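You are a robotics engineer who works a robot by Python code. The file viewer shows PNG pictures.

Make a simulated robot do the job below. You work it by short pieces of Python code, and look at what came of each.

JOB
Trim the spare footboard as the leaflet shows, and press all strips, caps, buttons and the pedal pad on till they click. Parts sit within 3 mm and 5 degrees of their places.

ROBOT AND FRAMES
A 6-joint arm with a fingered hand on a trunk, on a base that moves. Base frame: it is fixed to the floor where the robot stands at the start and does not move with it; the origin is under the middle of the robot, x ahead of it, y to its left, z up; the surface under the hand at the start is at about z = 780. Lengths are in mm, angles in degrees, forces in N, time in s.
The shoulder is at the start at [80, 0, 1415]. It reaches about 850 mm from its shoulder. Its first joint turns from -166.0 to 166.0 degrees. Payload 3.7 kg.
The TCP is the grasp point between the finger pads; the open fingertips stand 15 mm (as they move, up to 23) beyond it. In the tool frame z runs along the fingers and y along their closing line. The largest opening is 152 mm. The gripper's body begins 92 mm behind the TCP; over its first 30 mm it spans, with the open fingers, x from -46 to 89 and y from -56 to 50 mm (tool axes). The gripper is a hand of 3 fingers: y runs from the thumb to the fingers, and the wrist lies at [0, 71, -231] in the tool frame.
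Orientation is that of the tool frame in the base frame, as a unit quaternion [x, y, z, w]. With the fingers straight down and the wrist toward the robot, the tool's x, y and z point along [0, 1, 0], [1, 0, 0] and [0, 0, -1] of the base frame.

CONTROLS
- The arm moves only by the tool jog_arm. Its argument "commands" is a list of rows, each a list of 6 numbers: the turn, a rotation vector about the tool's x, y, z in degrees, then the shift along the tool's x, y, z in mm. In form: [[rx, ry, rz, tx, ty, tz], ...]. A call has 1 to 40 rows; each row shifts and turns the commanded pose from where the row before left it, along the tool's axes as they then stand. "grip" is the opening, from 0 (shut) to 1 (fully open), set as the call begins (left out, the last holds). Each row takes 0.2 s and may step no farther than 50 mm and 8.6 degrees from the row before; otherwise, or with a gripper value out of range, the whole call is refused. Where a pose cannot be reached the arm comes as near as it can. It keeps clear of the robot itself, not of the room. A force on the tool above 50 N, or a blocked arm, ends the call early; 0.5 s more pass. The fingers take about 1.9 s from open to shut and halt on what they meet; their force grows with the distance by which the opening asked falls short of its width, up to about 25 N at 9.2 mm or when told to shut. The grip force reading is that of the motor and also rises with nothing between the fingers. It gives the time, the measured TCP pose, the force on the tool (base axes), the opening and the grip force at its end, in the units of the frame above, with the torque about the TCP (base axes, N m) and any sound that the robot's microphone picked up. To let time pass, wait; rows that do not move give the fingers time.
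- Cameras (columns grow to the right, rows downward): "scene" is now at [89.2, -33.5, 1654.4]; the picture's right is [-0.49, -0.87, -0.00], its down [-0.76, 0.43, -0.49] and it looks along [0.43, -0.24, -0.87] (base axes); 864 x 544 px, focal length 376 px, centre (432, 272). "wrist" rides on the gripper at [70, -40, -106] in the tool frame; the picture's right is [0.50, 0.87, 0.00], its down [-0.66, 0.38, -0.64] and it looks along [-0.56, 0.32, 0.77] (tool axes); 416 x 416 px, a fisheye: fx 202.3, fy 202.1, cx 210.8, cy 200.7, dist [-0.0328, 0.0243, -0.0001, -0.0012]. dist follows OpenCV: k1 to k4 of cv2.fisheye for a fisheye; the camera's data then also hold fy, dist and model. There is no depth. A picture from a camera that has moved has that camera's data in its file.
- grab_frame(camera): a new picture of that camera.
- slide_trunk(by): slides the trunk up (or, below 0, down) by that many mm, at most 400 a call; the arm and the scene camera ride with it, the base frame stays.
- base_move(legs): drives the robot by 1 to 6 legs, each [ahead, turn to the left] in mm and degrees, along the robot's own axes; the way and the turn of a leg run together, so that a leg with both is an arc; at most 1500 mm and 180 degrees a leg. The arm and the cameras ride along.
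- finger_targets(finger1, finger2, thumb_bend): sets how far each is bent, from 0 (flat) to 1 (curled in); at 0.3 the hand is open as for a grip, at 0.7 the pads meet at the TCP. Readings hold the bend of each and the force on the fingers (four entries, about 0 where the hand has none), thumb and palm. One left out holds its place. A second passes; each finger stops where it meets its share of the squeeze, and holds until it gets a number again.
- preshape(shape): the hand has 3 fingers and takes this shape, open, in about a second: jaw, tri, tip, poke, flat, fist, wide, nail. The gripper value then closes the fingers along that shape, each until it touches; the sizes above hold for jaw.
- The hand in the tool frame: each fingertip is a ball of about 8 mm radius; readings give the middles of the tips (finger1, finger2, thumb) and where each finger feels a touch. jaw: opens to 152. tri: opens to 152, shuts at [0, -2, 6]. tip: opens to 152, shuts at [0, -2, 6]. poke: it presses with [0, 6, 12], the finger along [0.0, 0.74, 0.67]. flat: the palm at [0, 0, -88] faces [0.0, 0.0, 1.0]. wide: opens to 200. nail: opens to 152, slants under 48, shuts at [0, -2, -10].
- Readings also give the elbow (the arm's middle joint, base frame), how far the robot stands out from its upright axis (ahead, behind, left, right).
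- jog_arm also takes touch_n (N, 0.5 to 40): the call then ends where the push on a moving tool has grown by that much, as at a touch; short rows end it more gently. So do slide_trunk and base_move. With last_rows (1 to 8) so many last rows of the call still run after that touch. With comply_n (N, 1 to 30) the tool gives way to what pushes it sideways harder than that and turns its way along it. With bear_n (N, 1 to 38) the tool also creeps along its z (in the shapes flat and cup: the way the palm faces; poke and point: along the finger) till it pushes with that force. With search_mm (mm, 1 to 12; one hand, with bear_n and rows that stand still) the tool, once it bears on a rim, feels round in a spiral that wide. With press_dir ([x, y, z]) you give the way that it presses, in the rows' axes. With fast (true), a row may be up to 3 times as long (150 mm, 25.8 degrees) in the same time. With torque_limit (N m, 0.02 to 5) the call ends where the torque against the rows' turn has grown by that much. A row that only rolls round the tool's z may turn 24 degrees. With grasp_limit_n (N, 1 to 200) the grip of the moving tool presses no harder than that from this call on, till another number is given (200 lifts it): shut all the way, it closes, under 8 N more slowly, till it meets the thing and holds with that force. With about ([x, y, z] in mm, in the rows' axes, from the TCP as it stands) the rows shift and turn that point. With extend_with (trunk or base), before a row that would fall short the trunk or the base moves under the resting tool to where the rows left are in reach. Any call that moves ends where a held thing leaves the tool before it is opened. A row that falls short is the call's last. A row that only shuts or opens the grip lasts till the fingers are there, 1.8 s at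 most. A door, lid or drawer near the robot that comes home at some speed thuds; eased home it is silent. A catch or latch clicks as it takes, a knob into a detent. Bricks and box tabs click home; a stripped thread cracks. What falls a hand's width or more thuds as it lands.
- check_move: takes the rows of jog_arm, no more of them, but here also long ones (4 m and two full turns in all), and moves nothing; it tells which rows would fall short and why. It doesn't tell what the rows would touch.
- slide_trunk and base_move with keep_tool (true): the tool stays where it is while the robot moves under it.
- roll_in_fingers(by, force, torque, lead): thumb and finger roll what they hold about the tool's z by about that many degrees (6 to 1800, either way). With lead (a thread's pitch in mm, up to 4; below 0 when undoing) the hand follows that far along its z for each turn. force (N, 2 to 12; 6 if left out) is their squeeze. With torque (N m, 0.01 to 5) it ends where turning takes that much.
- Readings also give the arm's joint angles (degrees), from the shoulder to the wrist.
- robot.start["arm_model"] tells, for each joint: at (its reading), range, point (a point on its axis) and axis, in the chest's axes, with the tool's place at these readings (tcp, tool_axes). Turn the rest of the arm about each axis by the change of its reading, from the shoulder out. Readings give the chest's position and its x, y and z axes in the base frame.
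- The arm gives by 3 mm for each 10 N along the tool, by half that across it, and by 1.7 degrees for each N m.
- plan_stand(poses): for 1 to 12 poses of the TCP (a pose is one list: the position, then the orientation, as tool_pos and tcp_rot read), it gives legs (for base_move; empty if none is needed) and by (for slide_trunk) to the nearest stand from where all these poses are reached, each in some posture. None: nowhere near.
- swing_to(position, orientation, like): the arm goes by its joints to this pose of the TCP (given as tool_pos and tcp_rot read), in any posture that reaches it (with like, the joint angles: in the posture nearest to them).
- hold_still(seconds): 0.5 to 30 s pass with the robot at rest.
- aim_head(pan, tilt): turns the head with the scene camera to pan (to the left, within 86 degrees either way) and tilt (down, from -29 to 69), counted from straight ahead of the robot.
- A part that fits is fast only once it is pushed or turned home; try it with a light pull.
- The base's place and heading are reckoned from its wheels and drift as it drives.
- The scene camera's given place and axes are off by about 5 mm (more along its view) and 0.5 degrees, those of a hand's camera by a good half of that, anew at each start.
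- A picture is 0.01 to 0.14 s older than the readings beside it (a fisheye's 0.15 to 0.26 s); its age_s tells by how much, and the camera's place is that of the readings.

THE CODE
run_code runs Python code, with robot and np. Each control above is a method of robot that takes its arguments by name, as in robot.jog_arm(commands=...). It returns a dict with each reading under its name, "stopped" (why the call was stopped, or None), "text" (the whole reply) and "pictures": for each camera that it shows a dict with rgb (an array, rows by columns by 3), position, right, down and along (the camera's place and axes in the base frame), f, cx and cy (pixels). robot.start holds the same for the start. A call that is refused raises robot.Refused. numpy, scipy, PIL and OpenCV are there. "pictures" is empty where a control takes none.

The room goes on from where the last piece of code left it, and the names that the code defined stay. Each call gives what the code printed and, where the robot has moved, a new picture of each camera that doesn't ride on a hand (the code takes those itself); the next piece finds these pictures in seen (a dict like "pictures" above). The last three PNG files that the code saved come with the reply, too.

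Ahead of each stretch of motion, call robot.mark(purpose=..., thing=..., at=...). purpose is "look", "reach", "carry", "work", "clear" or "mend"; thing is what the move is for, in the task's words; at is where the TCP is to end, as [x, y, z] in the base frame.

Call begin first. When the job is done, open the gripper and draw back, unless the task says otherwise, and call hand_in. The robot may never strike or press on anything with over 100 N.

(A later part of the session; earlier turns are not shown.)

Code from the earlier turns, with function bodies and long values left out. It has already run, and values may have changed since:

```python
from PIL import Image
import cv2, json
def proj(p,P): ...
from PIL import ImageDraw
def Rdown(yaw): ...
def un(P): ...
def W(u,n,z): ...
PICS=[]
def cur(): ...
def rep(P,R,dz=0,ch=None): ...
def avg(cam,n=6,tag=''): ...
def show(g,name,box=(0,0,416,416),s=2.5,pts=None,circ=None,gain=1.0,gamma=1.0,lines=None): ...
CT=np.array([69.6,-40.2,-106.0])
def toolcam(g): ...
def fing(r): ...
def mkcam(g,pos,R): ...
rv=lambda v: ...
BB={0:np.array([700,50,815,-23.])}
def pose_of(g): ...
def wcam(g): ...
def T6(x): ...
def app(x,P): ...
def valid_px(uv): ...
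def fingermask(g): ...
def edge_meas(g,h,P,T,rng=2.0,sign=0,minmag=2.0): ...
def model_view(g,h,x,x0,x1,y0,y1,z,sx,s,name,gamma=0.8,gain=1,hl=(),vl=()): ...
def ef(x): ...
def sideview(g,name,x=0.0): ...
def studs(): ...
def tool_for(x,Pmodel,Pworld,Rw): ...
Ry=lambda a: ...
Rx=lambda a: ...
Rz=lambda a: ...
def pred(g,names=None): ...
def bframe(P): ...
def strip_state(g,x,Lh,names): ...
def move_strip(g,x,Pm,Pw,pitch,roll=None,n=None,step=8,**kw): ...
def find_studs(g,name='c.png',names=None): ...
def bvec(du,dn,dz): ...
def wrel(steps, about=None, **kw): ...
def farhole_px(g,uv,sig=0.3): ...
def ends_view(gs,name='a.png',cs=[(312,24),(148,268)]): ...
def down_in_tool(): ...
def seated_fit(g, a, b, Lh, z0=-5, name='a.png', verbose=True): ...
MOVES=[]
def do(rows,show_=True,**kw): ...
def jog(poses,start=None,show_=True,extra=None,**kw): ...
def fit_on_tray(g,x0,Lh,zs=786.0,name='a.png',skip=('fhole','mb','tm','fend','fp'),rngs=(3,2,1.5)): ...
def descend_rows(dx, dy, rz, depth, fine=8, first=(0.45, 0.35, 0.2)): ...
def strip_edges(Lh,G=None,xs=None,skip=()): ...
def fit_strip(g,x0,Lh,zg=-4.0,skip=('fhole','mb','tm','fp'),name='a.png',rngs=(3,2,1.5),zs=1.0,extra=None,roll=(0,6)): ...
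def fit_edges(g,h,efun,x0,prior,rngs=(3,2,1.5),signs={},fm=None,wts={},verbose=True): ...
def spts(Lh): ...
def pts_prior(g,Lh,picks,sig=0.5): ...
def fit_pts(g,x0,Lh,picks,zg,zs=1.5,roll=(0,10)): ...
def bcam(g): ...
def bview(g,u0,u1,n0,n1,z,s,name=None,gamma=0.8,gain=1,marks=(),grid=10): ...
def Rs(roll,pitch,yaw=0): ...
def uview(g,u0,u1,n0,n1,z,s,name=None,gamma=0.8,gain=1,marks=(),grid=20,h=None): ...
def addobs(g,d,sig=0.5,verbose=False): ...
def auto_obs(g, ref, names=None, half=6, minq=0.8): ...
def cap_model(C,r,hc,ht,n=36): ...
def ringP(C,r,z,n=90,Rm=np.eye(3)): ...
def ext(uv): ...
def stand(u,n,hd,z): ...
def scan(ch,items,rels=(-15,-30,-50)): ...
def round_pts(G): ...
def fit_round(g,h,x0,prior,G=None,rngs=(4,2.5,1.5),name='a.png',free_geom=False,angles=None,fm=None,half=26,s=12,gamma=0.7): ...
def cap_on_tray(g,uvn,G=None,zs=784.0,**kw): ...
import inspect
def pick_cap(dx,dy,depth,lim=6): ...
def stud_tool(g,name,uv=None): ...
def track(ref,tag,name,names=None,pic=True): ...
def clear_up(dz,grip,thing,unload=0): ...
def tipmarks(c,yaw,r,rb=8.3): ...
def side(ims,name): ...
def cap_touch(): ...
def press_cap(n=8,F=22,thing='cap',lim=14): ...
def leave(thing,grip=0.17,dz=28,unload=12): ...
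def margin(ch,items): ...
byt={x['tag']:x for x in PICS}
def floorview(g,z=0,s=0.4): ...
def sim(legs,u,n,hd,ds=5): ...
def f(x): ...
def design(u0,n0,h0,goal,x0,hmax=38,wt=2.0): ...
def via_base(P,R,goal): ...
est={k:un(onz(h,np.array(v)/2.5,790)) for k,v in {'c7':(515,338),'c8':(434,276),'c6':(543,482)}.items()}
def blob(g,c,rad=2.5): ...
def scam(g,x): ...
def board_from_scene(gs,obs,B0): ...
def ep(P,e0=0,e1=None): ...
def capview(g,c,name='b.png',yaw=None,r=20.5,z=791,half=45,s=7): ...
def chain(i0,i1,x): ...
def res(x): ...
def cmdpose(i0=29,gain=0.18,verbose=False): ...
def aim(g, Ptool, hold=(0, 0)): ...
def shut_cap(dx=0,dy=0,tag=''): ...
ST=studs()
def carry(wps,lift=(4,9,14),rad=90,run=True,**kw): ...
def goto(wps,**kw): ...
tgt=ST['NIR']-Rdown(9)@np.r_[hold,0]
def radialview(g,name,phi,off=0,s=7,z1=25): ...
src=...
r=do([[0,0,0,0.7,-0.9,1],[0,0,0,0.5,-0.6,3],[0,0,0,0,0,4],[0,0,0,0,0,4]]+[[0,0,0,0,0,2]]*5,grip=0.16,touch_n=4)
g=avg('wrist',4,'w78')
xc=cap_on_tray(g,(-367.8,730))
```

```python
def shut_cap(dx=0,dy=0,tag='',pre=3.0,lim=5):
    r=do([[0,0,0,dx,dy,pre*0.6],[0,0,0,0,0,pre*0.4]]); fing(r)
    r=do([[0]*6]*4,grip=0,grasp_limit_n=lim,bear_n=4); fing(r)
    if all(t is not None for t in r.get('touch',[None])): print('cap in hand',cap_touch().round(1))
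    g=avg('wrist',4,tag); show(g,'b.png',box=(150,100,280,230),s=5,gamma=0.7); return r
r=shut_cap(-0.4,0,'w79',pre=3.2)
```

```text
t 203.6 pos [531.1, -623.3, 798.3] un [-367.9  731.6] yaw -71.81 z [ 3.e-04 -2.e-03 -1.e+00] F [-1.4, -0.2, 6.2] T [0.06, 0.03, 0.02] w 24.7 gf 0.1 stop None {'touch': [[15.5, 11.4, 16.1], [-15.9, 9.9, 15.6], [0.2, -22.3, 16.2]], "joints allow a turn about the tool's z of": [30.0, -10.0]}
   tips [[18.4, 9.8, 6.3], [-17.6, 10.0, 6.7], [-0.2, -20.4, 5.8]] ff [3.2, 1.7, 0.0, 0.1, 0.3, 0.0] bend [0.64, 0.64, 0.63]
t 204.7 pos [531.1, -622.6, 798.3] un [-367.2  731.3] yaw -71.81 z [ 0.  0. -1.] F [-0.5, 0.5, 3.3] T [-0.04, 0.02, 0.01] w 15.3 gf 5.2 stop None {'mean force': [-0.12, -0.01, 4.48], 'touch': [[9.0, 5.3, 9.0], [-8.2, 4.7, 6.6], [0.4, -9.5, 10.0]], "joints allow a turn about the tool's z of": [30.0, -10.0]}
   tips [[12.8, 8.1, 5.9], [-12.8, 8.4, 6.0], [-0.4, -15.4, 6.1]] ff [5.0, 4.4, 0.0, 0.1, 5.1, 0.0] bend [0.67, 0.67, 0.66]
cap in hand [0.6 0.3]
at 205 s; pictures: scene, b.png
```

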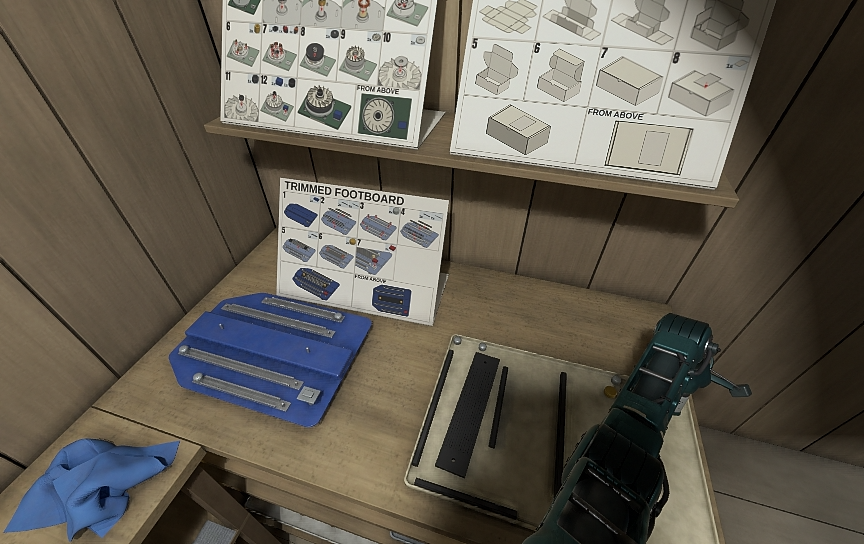

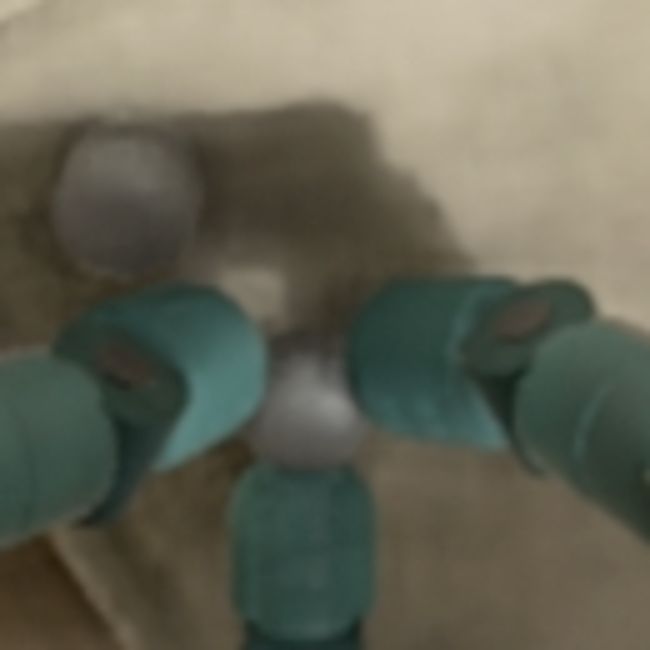

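```python
robot.mark(purpose='carry',thing='cap',at=[float(v) for v in (tgt-[0,0,26]).round(0)])
r=do([[0,0,0,0,0,-5],[0,0,0,0,0,-8],[0,0,0,0,0,-8]]); fing(r); print(cap_touch())
g=avg('wrist',6,'w80'); xc=fit_round(g,toolcam(g),[0,0,15,0,0,0],lambda x:np.r_[(x[:2]-cap_touch())/0.4,x[3:6]/2],name='a.png',rngs=(2.5,1.5))
```

```text
t 205.7 pos [530.6, -622.3, 818.3] un [-367.2  730.7] yaw -71.81 z [ 0.  0. -1.] F [0.8, 0.5, 0.2] T [0.02, 0.04, -0.01] w 14.8 gf 4.8 stop None {'touch': [[7.6, 3.7, 8.3], [-8.2, 3.8, 8.4], [-0.1, -8.6, 8.1]], "joints allow a turn about the tool's z of": [40.0, -10.0]}
   tips [[12.8, 8.1, 5.9], [-12.3, 7.8, 5.9], [-0.4, -15.4, 6.1]] ff [3.5, 3.2, 0.0, 0.0, 3.5, 0.1] bend [0.67, 0.67, 0.66]
[-0.32310235  0.0998283 ]
round fit [-0.21  0.36 16.55  0.56 -0.28 -0.09] n 5 median 0.04 mad 0.06
at 206 s; pictures: scene, a.png
```

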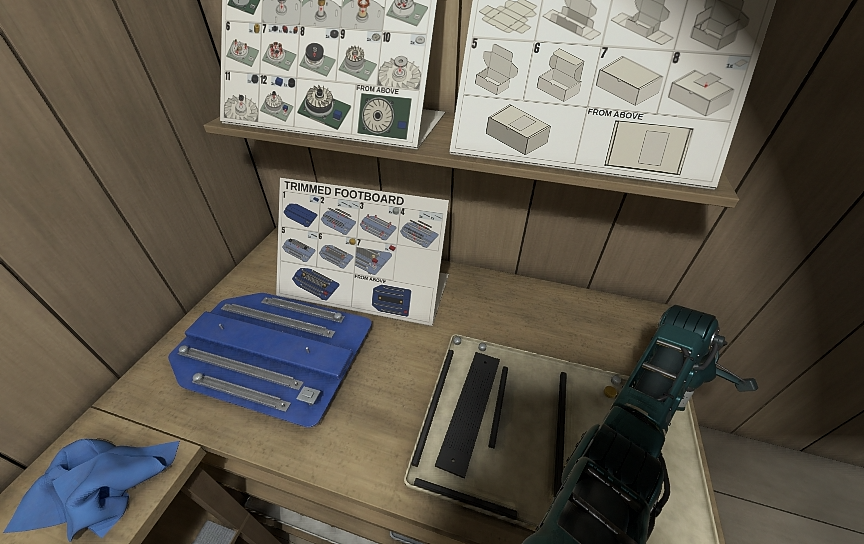

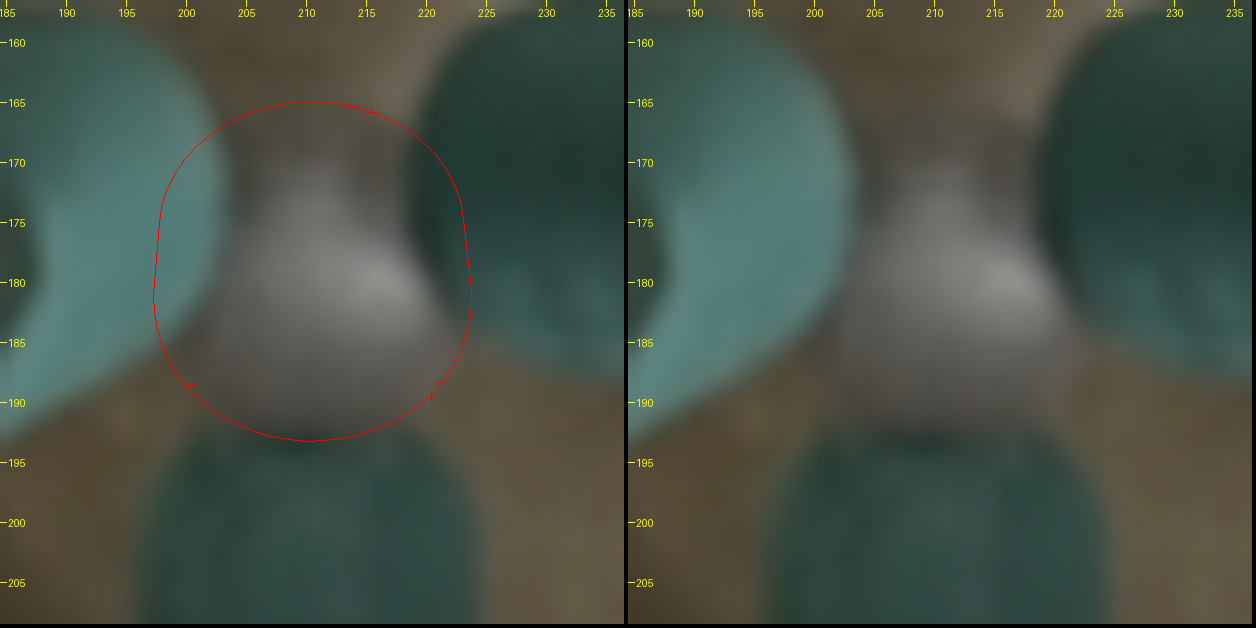

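```python
hold=np.array([-0.2,0.2]); tgt=ST['NIR']-Rdown(9)@np.r_[hold,0]; tgt[2]=816+16.3+17.5
wps=[(W(-340,727,832),Rdown(-70)),(W(-200,708,842),Rdown(-58)),(W(30,650,858),Rdown(-28)),(W(240,566,880),Rdown(2)),(tgt+[0,0,22],Rdown(9)),(tgt,Rdown(9))]
r=goto(wps)
g=avg('wrist',6,'w81'); show(g,'b.png',gamma=0.7,pts=list(pred(g).values())); find_studs(g)
```

```text
max err 0.0 J6min -96 J7 -165..-155 J4min 61 elbow zmin 939 (n 368)
[[-349, 728, 827], [-316, 724, 833], [-276, 718, 837], [-235, 712, 839], [-196, 705, 842], [-156, 696, 845], [-116, 687, 848], [-77, 677, 851], [-38, 667, 853], [1, 656, 856], [40, 644, 860], [78, 630, 863], [116, 616, 867], [153, 601, 871], [191, 586, 874], [229, 571, 877], [267, 558, 877], [306, 546, 873], [331, 538, 864], [332, 538, 850]]
t 210.2 pos [624.9, 99.6, 849.4] un [334.6 537.1] yaw 8.67 z [-0.0026 -0.003  -1.    ] F [0.5, -0.1, 0.5] T [0.03, -0.03, -0.01] w 14.8 gf 4.6 stop None {'touch': [[8.2, 3.7, 8.4], [-7.9, 3.7, 7.3], [-0.5, -8.5, 8.3]], "joints allow a turn about the tool's z of": [100.0, -10.0]}
   tips [[13.0, 7.3, 4.8], [-12.3, 7.8, 5.9], [-0.8, -13.8, 6.1]] ff [3.4, 2.8, 0.0, 0.0, 3.1, 0.1] bend [0.67, 0.67, 0.66]
{'FIR': [112.7, 15.2], 'CL': [24.1, 218.9], 'CR': [143.5, 100.6], 'NIL': [56.3, 246.0], 'NIR': [211.7, 160.1], 'NOL': [103.7, 253.4], 'NOR': [237.1, 200.6]}
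at 210 s; pictures: scene, b.png, c.png
```

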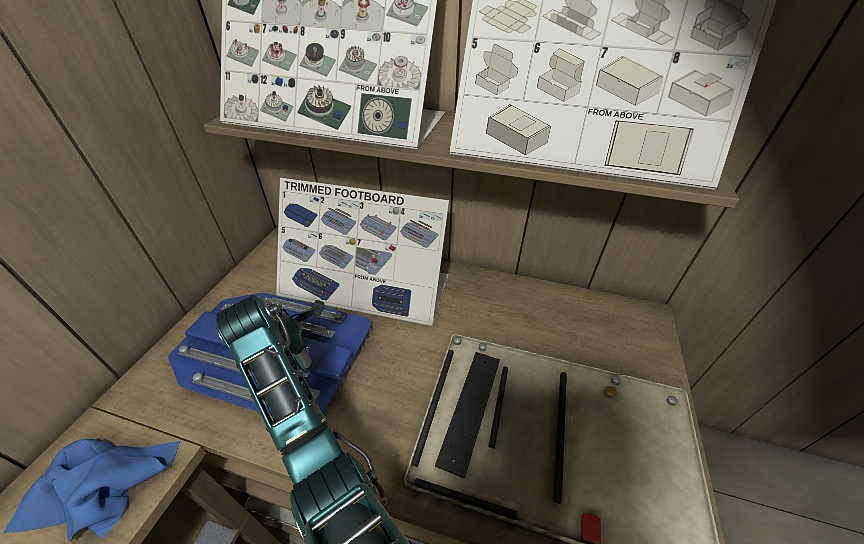

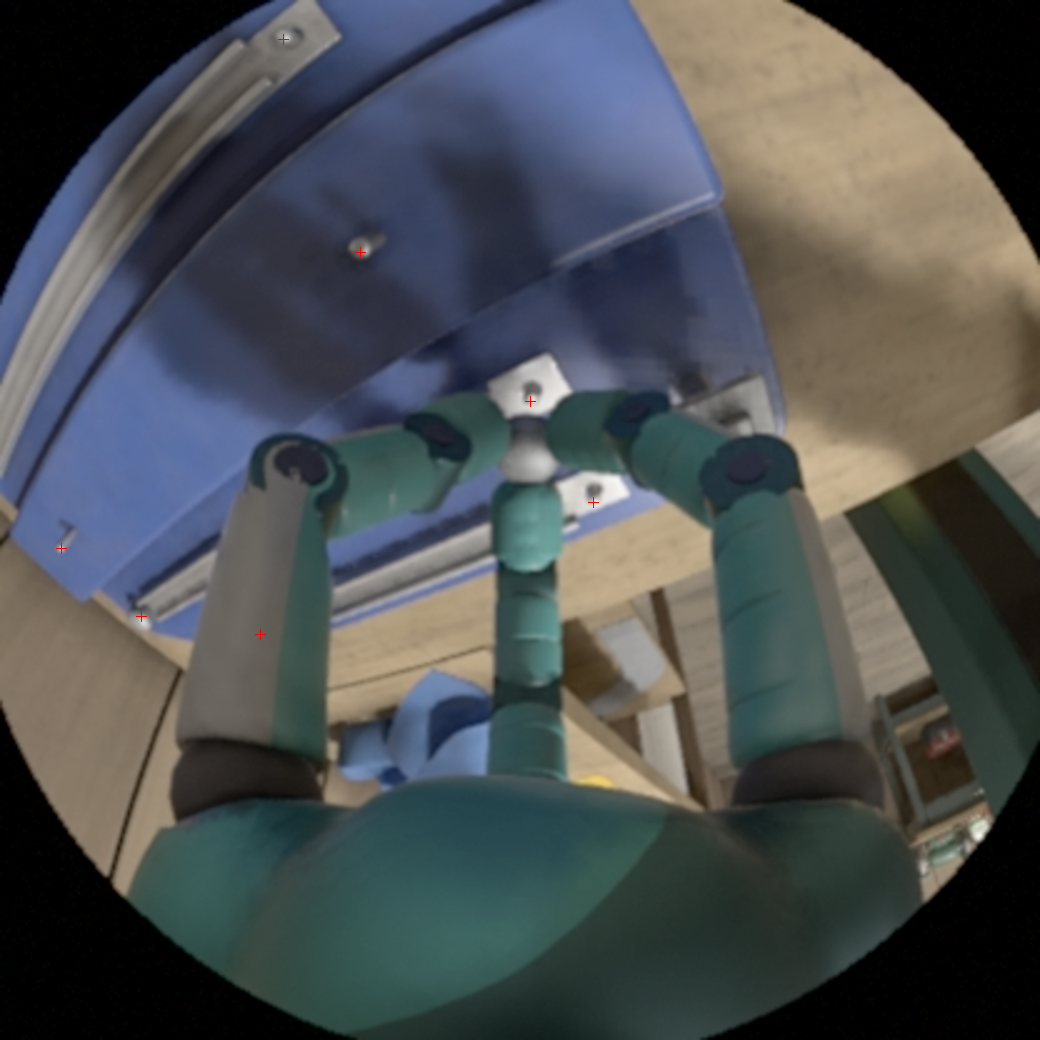

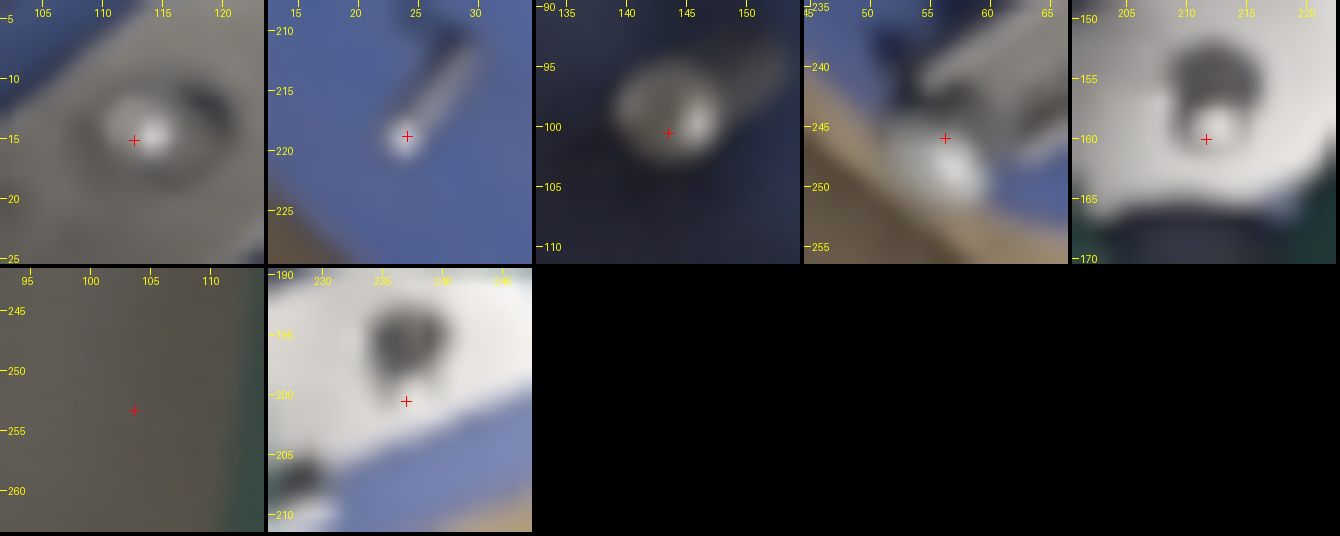

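```python
addobs(g,{'FIR':(113.0,14.3,0.6),'CL':(23.9,218.8),'CR':(143.5,99.0),'NIR':(212.0,159.0,0.4),'NOR':(237.1,199.5,0.6)}); print(BB)
s=stud_tool(g,'NIR',(212.0,159.0)); g81=g; print(cap_touch())
hold=np.array([-0.1,0.2]); d=aim(g,s,hold); gap=d[2]-2.1-16.3; print(d,gap)
```

```text
res {'FIR': [-0.2, -0.1], 'CL': [0.1, -0.2], 'CR': [0.1, 0.2], 'NIR': [-0.1, -0.1], 'NOR': [0.2, 0.1]} DP [-0.   -0.    0.   -0.05  0.01  0.  ]
{0: array([691.67838363,  63.54790886, 813.43097664, -23.00212419]), 1: array([687.99745575,  70.40508241, 813.22109281, -22.39012052])}
stud in tool [ 3.43 -0.42 35.88] direct [ 3.41 -0.35 35.88]
[0.15       0.23852459]
seen [ 3.4 -0.4 35.9] from commanded [ 1.1 -0.1 36.4]
[ 1.24523443 -0.27101434 36.37976152] 17.979761524716434
at 210 s; pictures: none, as the robot has not moved
```

```python
def sink(dx,dy,dz):
    return do([[0,0,0,dx*.55,dy*.55,dz*.33],[0,0,0,dx*.35,dy*.35,dz*.42],[0,0,0,dx*.1,dy*.1,dz*.25]])
r=sink(1.7,-0.35,13)
g,s=track(g81,'w82','NIR',['FIR','CL','CR','NOR']); print(cap_touch()); d=aim(g,s,hold)
```

```text
t 211.3 pos [627.8, 97.1, 836.9] un [333.5 540.7] yaw 8.67 z [-0.0013 -0.0015 -1.    ] F [-1.0, 0.1, 0.1] T [0.01, 0.0, -0.01] w 14.8 gf 4.5 stop None {'touch': [[7.9, 3.9, 7.7], [-8.3, 4.3, 7.5], [0.6, -7.1, 7.9]], "joints allow a turn about the tool's z of": [100.0, -10.0]}
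{'FIR': (103.21, 17.48), 'CL': (20.19, 228.17), 'CR': (135.19, 111.71), 'NOR': (236.78, 212.55)}
res {'FIR': [-0.4, 0.1], 'CL': [0.0, -0.2], 'CR': [0.3, -0.1], 'NOR': [0.3, 0.2]} DP [-0.4  -0.77 -0.12 -0.03  0.02 -0.01]
stud in tool [-0.81  0.71 22.98] 
[-0.26672924  1.39746577]
seen [-0.8  0.7 23. ] from commanded [-1.2  0.2 23.5]
at 211 s; pictures: scene, b.png
```

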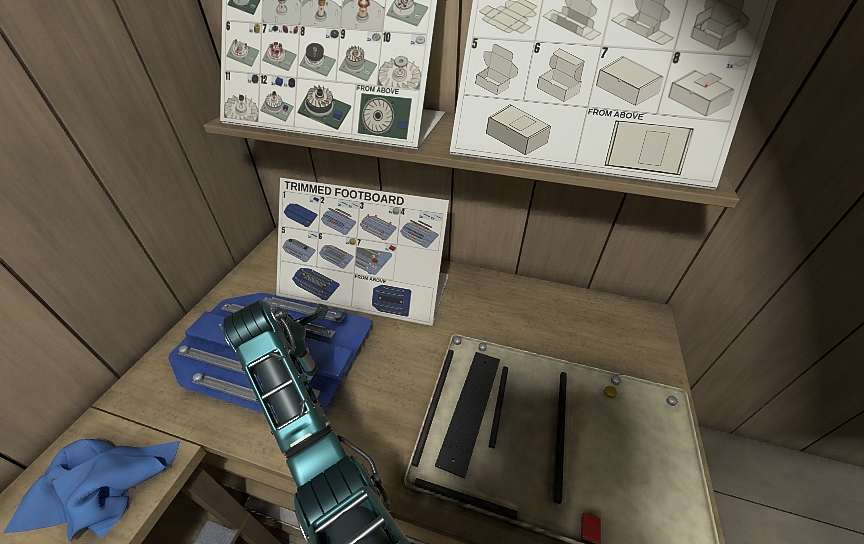

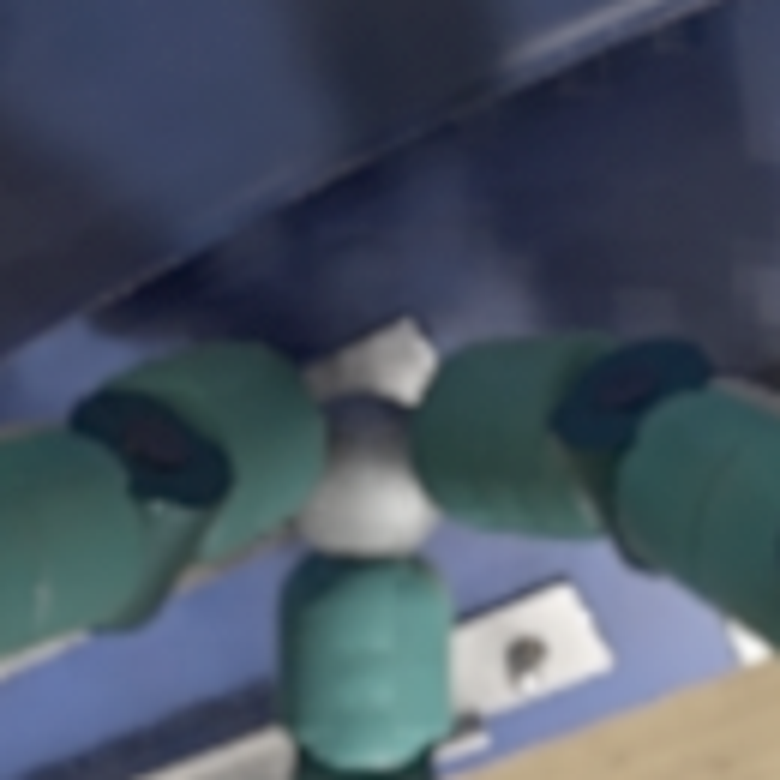

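```python
g82=g
r=do([[0,0,0,-0.8,0.1,0]]+[[0]*6]*5,bear_n=3.5); fing(r)
g,s=track(g82,'w83','NIR',['FIR','CL','CR','NOR']); print(cap_touch())
```

```text
t 213.0 pos [627.2, 96.7, 831.1] un [332.9 540.3] yaw 8.76 z [-0.0026 -0.003  -1.    ] F [0.1, -1.0, 2.6] T [-0.02, 0.0, -0.01] w 15.8 gf 4.5 stop None {'mean force': [0.18, -0.22, 1.54], 'touch': [[8.0, 3.7, 7.4], [-8.0, 3.9, 6.7], [0.0, -9.1, 8.0]], "joints allow a turn about the tool's z of": [100.0, -10.0]}
   tips [[13.0, 7.3, 4.8], [-12.1, 6.9, 4.9], [-0.8, -13.8, 6.1]] ff [3.8, 3.0, 0.0, 0.1, 4.4, 0.1] bend [0.67, 0.67, 0.66]
{'FIR': (100.18, 15.44), 'CL': (18.34, 231.08), 'CR': (133.04, 113.93), 'NOR': (238.35, 217.19)}
res {'FIR': [-0.4, 0.3], 'CL': [-0.2, -0.1], 'CR': [0.2, -0.1], 'NOR': [0.0, -0.1]} DP [ 0.36  0.19 -0.07  0.01 -0.03  0.01]
stud in tool [-0.32  1.2  17.43] 
[-0.0496124  -0.16899225]
at 213 s; pictures: scene, b.png
```

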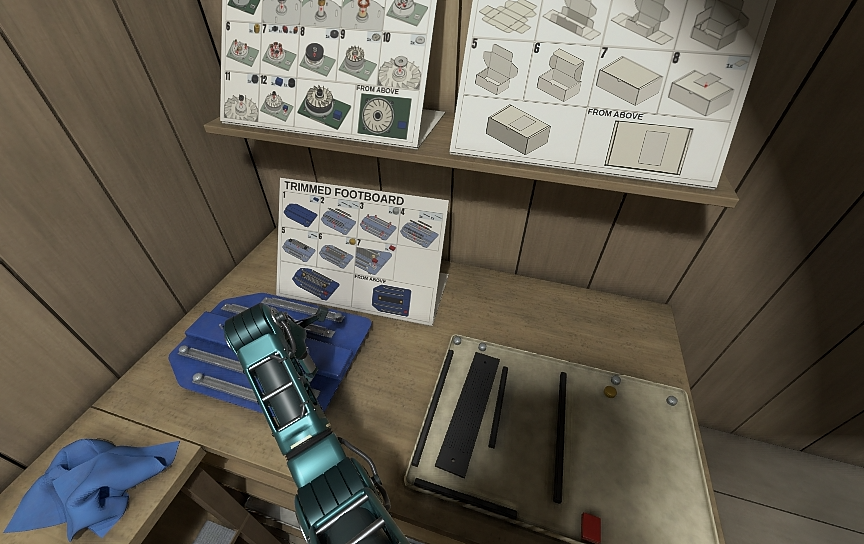

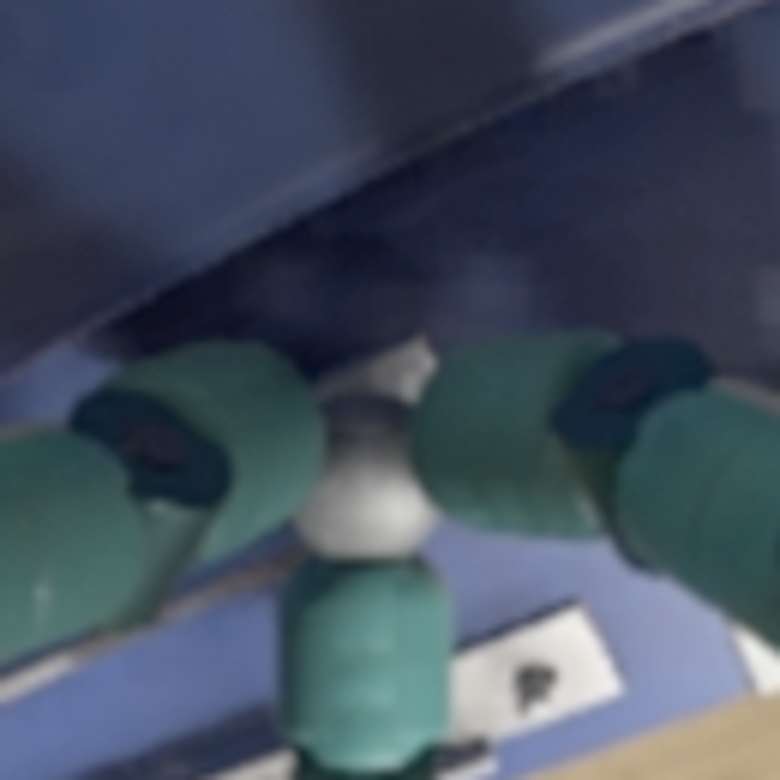

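```python
g83=g
r=do([[0,0,0,-0.2,0.7,0],[0,0,0,-0.1,0.6,0]]+[[0]*6]*4,bear_n=3); fing(r)
g,s=track(g83,'w84','NIR',['FIR','CL','CR','NOR']); print(cap_touch())
```

```text
t 214.7 pos [625.4, 97.3, 826.2] un [332.7 538.4] yaw 8.76 z [-0.0041 -0.0017 -1.    ] F [0.1, 0.3, 0.1] T [0.01, -0.01, -0.01] w 15.4 gf 4.9 stop None {'mean force': [0.26, -0.16, 0.16], 'touch': [[8.4, 3.7, 7.5], [-8.3, 3.8, 7.6], [0.1, -8.2, 8.0]], "joints allow a turn about the tool's z of": [100.0, -10.0]}
   tips [[13.0, 7.3, 4.8], [-12.1, 6.9, 4.9], [-0.8, -13.8, 6.1]] ff [3.3, 3.1, 0.1, 0.0, 3.3, 0.1] bend [0.67, 0.67, 0.66]
{'CL': (15.59, 233.03), 'CR': (128.23, 114.08), 'NOR': (237.59, 219.39)}
res {'CL': [-0.3, -0.0], 'CR': [-0.1, 0.1], 'NOR': [0.2, -0.1]} DP [ 0.22 -0.03  0.32  0.01 -0.02 -0.02]
stud in tool [ 0.33 -0.37 13.24] 
[0.03168972 0.6921828 ]
at 215 s; pictures: scene, b.png
```

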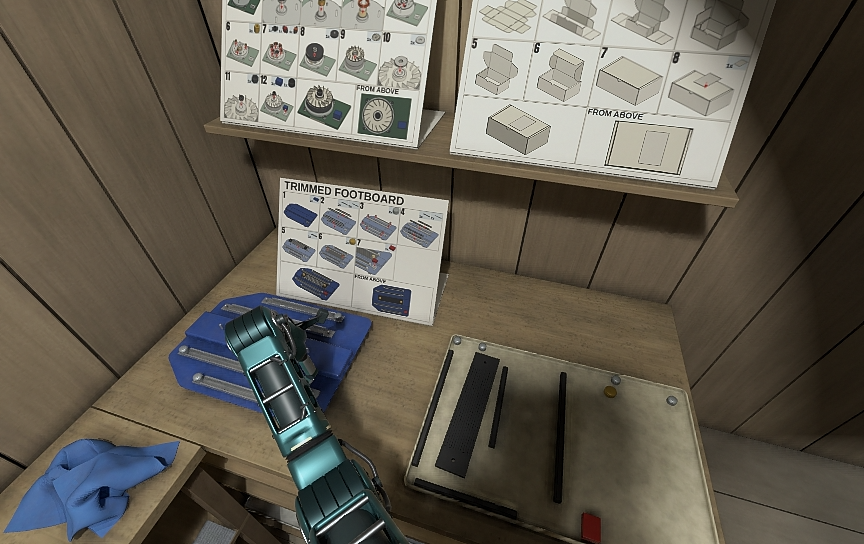

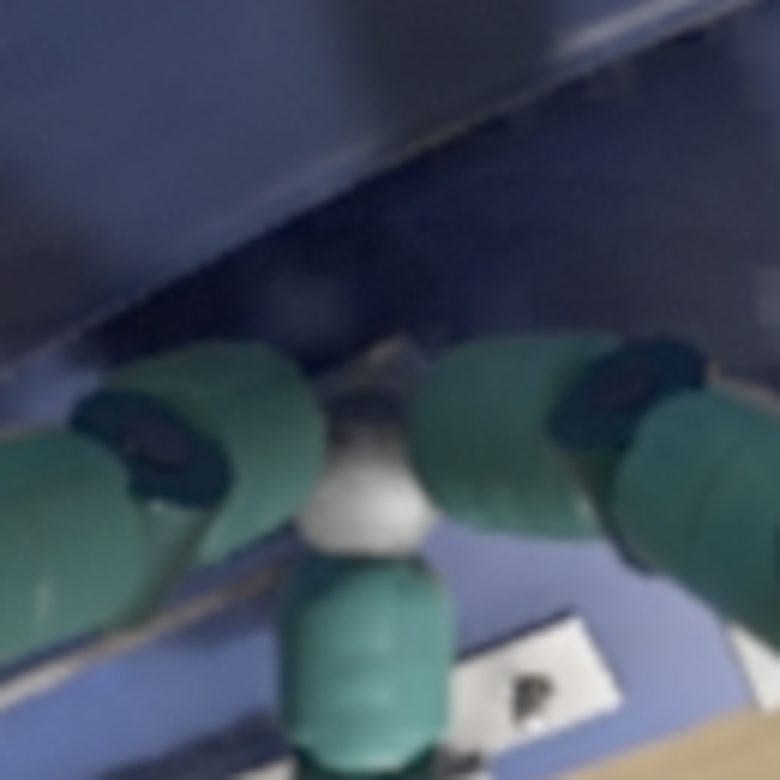

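```python
r=press_cap()
g=avg('wrist',4,'w85'); show(g,'b.png',box=(130,80,330,280),s=4,gamma=0.7)
```

```text
t 216.4 pos [625.4, 96.2, 824.8] un [331.7 538.8] yaw 8.76 z [ 0.0093  0.0078 -0.9999] F [-3.6, -2.4, 21.4] T [0.08, 0.03, 0.01] w 16.2 gf 14.1 stop None {'mean force': [-3.03, -1.55, 16.31], 'touch': [[8.0, 5.0, 6.7], [-9.8, 4.1, 7.0], [-1.5, -9.0, 8.1]], "joints allow a turn about the tool's z of": [90.0, -10.0], 'heard': 'snap'}
   tips [[12.1, 6.6, 4.6], [-11.5, 7.0, 4.6], [0.0, -11.5, 4.7]] ff [13.4, 22.8, 0.0, 0.0, 19.8, 0.1] bend [0.68, 0.68, 0.66]
at 216 s; pictures: scene, b.png
```

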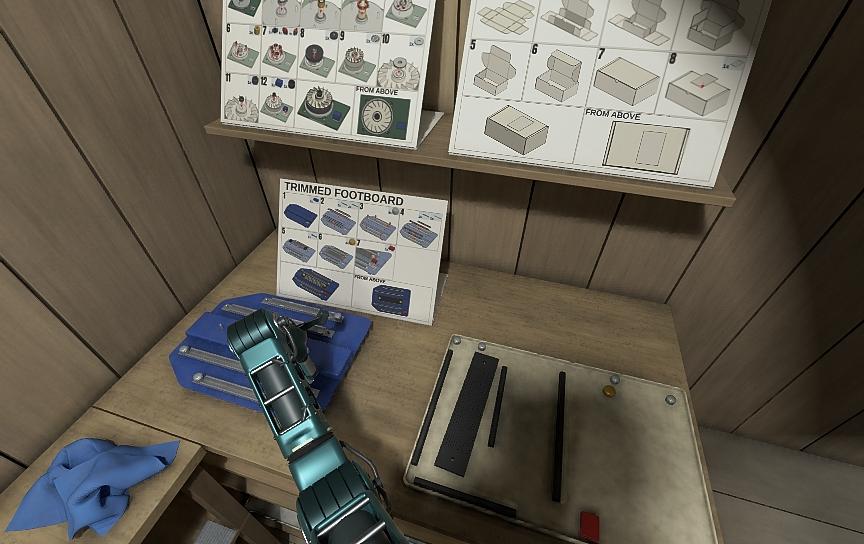

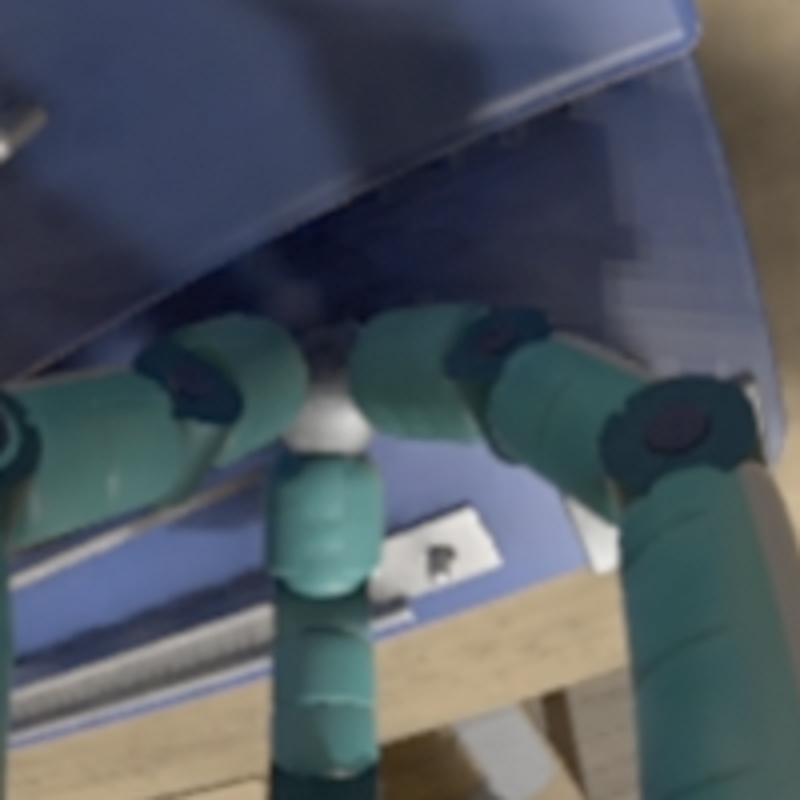

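```python
r=leave('cap',dz=44,grip=0.165)
est['c8']=np.array([-405.3,740.5]); pre=W(*est['c8'],826)
robot.mark(purpose='reach',thing='cap',at=[float(v) for v in W(*est['c8'],799).round(0)])
wps=[(W(240,566,882),Rdown(2)),(W(0,655,868),Rdown(-32)),(W(-300,725,850),Rdown(-66)),(pre+[0,0,12],Rdown(-74)),(pre,Rdown(-74))]
r=goto(wps); print(rep(pre-[0,0,32],Rdown(-74)))
g=avg('wrist',6,'w86'); xc=cap_on_tray(g,est['c8']); p,R=pose_of(g); capview(g,un(p+R@xc[:3])); d=aim(g,xc[:3])
```

```text
t 218.4 pos [625.8, 96.3, 867.7] un [331.9 539.2] yaw 8.76 z [ 0.0015 -0.0013 -1.    ] F [-0.2, 0.1, -0.6] T [0.04, -0.01, -0.01] w 24.2 gf 0.1 stop None {"joints allow a turn about the tool's z of": [80.0, -10.0]}
max err 0.0 J6min -98 J7 -166..-152 J4min 39 elbow zmin 940 (n 369)
[[313, 544, 871], [281, 554, 876], [243, 566, 879], [205, 579, 879], [168, 593, 878], [130, 607, 876], [93, 621, 873], [55, 634, 871], [17, 647, 869], [-21, 658, 867], [-60, 669, 864], [-98, 678, 862], [-137, 687, 860], [-176, 696, 857], [-215, 705, 855], [-254, 714, 853], [-293, 722, 850], [-332, 730, 846], [-372, 736, 842], [-399, 740, 836], [-405, 741, 826]]
t 223.2 pos [525.2, -663.3, 825.3] un [-407.   741.7] yaw -73.56 z [ 0.0062 -0.0011 -1.    ] F [0.0, -0.5, 0.3] T [0.01, -0.03, 0.0] w 25.8 gf 0.2 stop None {"joints allow a turn about the tool's z of": [20.0, -10.0]}
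   tips [[17.8, 9.5, 5.5], [-18.2, 10.1, 6.3], [0.1, -21.4, 7.0]] ff [0.0, 0.1, 0.0, 0.0, 0.0, 0.0] bend [0.64, 0.64, 0.63]
[17, 59, 27, -20, -50, -149] e0.0 elb [-230, 467] z1078
round fit [-0.39  3.82 40.93 -0.08  0.24  0.  ] n 40 median 0.21 mad 0.28
  world [-403.1  740.2]
seen [-0.4  3.8 40.9] from commanded [-1.1  2.3 41.7]
at 223 s; pictures: scene, a.png, b.png
```

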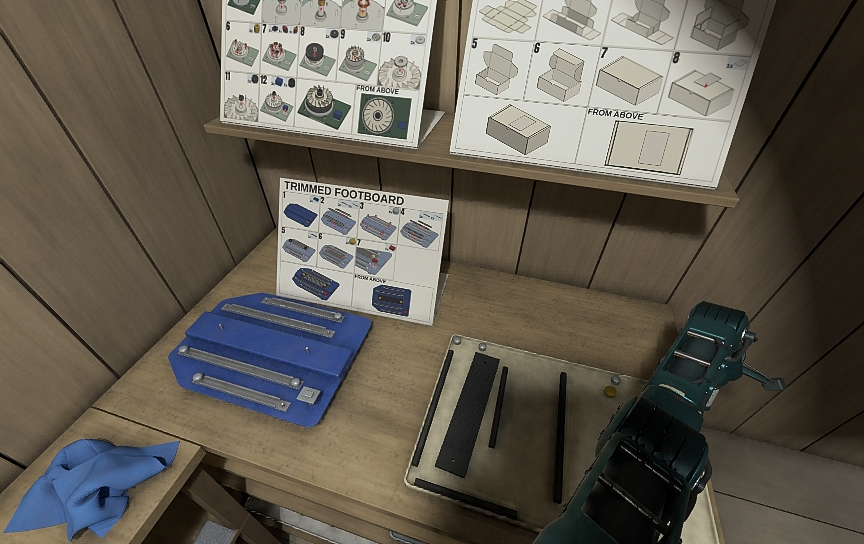

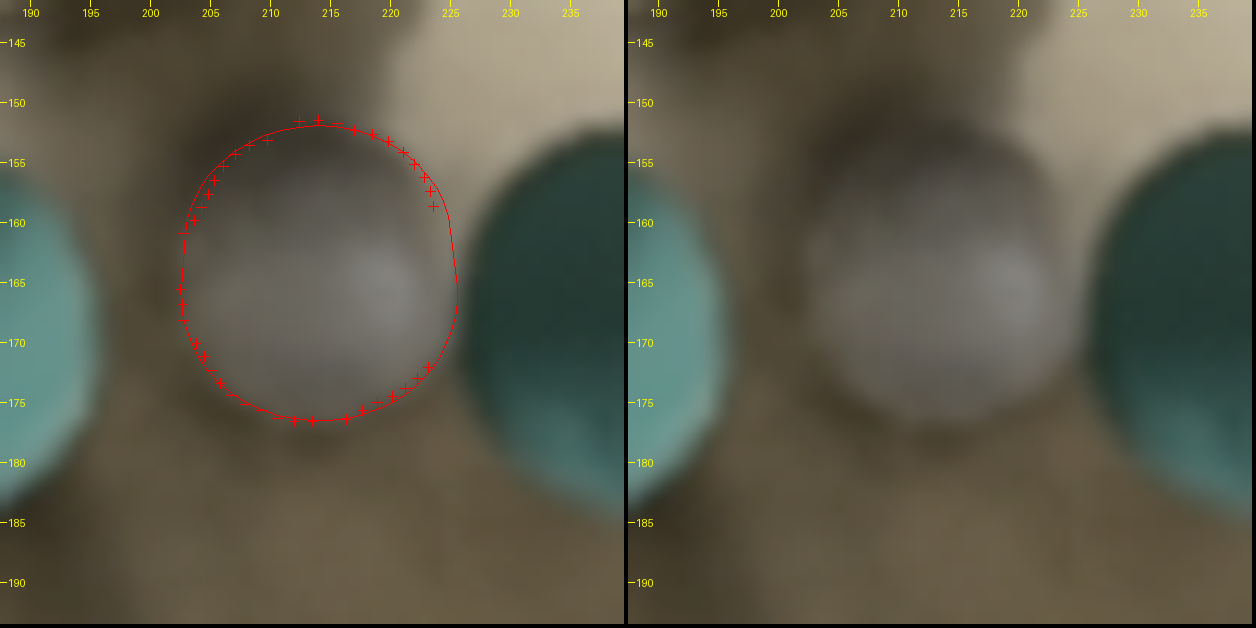

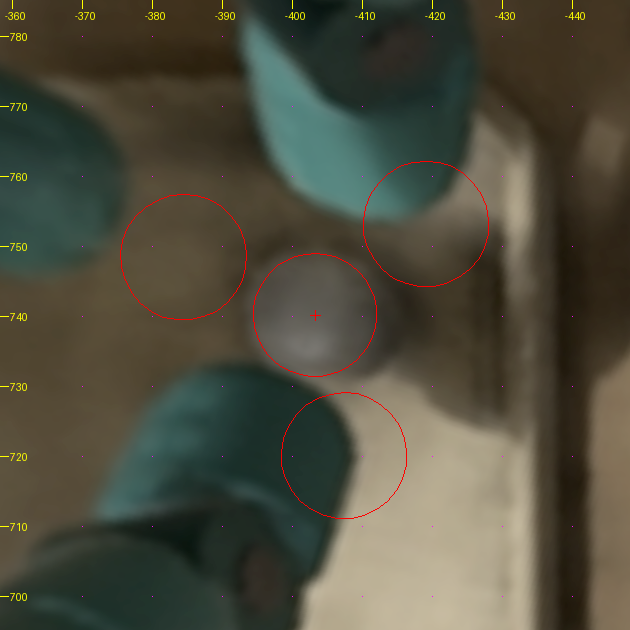

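```python
def down_cap(dx,dy,zt=796.3):
    pc,Rc=cmdpose(); D=pc[2]-zt; n=int(np.ceil((D-6)/5)); f=[0.45,0.35,0.2]+[0]*10
    rows=[[0,0,0,dx*f[i],dy*f[i],(D-6)/n] for i in range(n)]+[[0,0,0,0,0,3.5],[0,0,0,0,0,2.5]]
    r=do(rows,touch_n=9); fing(r); return r
r=down_cap(-0.9,2.7)
g=avg('wrist',4,'w87'); xc=cap_on_tray(g,(-403.1,740.2))
```

```text
t 224.8 pos [526.4, -659.1, 798.8] un [-402.7  741.2] yaw -73.56 z [ 0.0045 -0.0034 -1.    ] F [-0.1, 0.2, 4.4] T [0.03, 0.06, 0.01] w 25.9 gf 0.1 stop None {'touch': [[14.8, 10.6, 15.4], [-14.3, 11.8, 14.7], None], "joints allow a turn about the tool's z of": [10.0, -10.0]}
   tips [[16.8, 10.3, 6.2], [-18.2, 10.1, 6.3], [0.1, -21.4, 7.0]] ff [4.1, 0.9, 0.0, 0.0, 0.0, 0.0] bend [0.64, 0.64, 0.63]
round fit [ 1.72  0.5  15.16 -0.27  0.19 -0.  ] n 34 median -0.03 mad 0.16
  world [-403.   739.5]
at 225 s; pictures: scene, a.png
```

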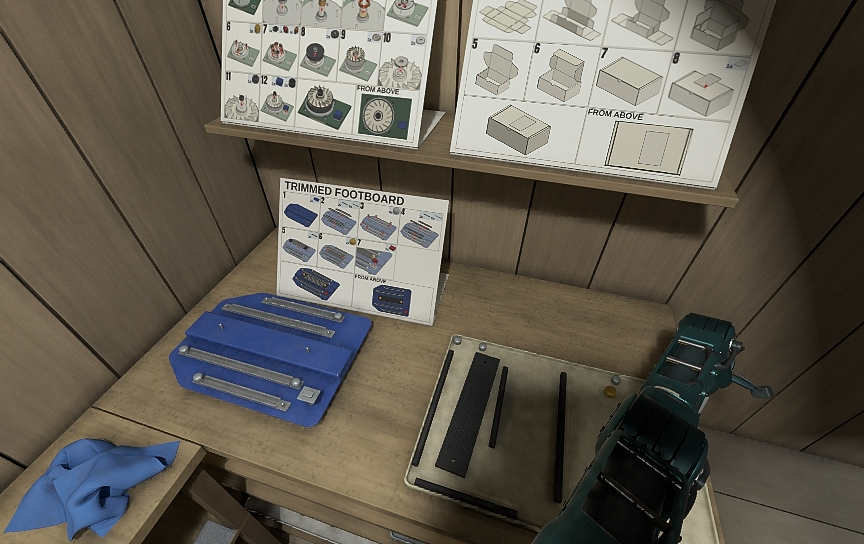

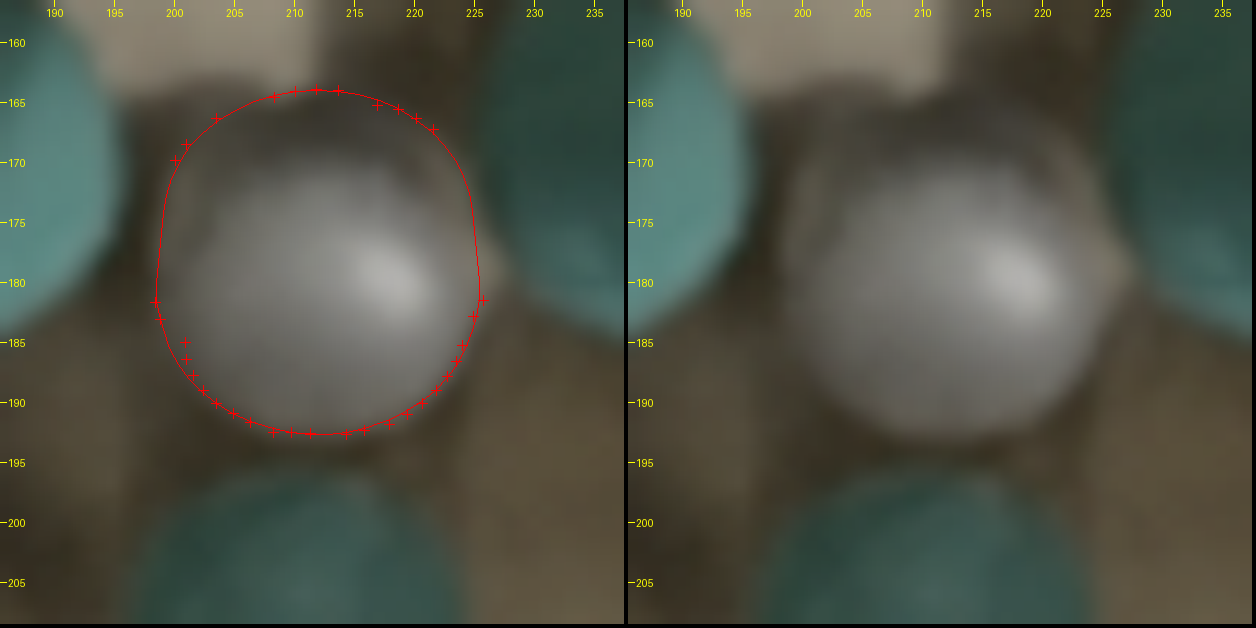

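```python
def shut_cap(dx=0,dy=0,tag='',lim=5):
    r=do([[0,0,0,dx,dy,0]]+[[0]*6]*3,grip=0,grasp_limit_n=lim,bear_n=4); fing(r)
    if all(t is not None for t in r.get('touch',[None])): print('cap in hand',cap_touch().round(1))
    g=avg('wrist',4,tag); show(g,'b.png',box=(150,100,280,230),s=5,gamma=0.7); return r
r=shut_cap(0.6,0.2,'w88')
ST=studs(); tgt=ST['FIR'].copy(); tgt[2]=816+16.3+17.5
for y in (9,5,2,-50): print(y,rep(tgt,Rdown(y)),rep(tgt-[0,0,42],Rdown(y)))
```

```text
t 226.1 pos [528.4, -659.5, 801.0] un [-402.3  743.2] yaw -73.45 z [ 0.0048 -0.0054 -1.    ] F [0.9, 0.1, 3.0] T [-0.04, 0.0, 0.01] w 15.7 gf 4.8 stop None {'mean force': [-0.01, 0.34, 4.33], 'touch': [[8.5, 4.3, 6.7], [-7.5, 4.3, 7.1], [1.0, -10.9, 10.5]], "joints allow a turn about the tool's z of": [10.0, -10.0]}
   tips [[12.5, 8.3, 5.6], [-13.0, 7.6, 5.1], [-0.1, -14.9, 5.5]] ff [4.0, 3.7, 0.0, 0.1, 6.6, 0.1] bend [0.67, 0.67, 0.66]
cap in hand [ 0.5 -1.2]
9 [-53, 57, 44, -8, -61, -168] e0.0 elb [119, 419] z1068 [-53, 57, 33, -8, -51, -167] e0.0 elb [120, 420] z1072
5 [-53, 57, 43, -11, -61, -163] e0.0 elb [122, 418] z1070 [-53, 58, 32, -12, -51, -161] e0.0 elb [123, 420] z1075
2 [-54, 57, 42, -13, -61, -160] e0.0 elb [124, 417] z1072 [-54, 58, 31, -15, -51, -156] e0.0 elb [126, 419] z1078
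-50 [-58, 70, 13, -40, -72, -97] e16.5 elb [159, 421] z1145 [-57, 66, 13, -41, -67, -93] e24.3 elb [153, 417] z1122
at 226 s; pictures: scene, b.png
```

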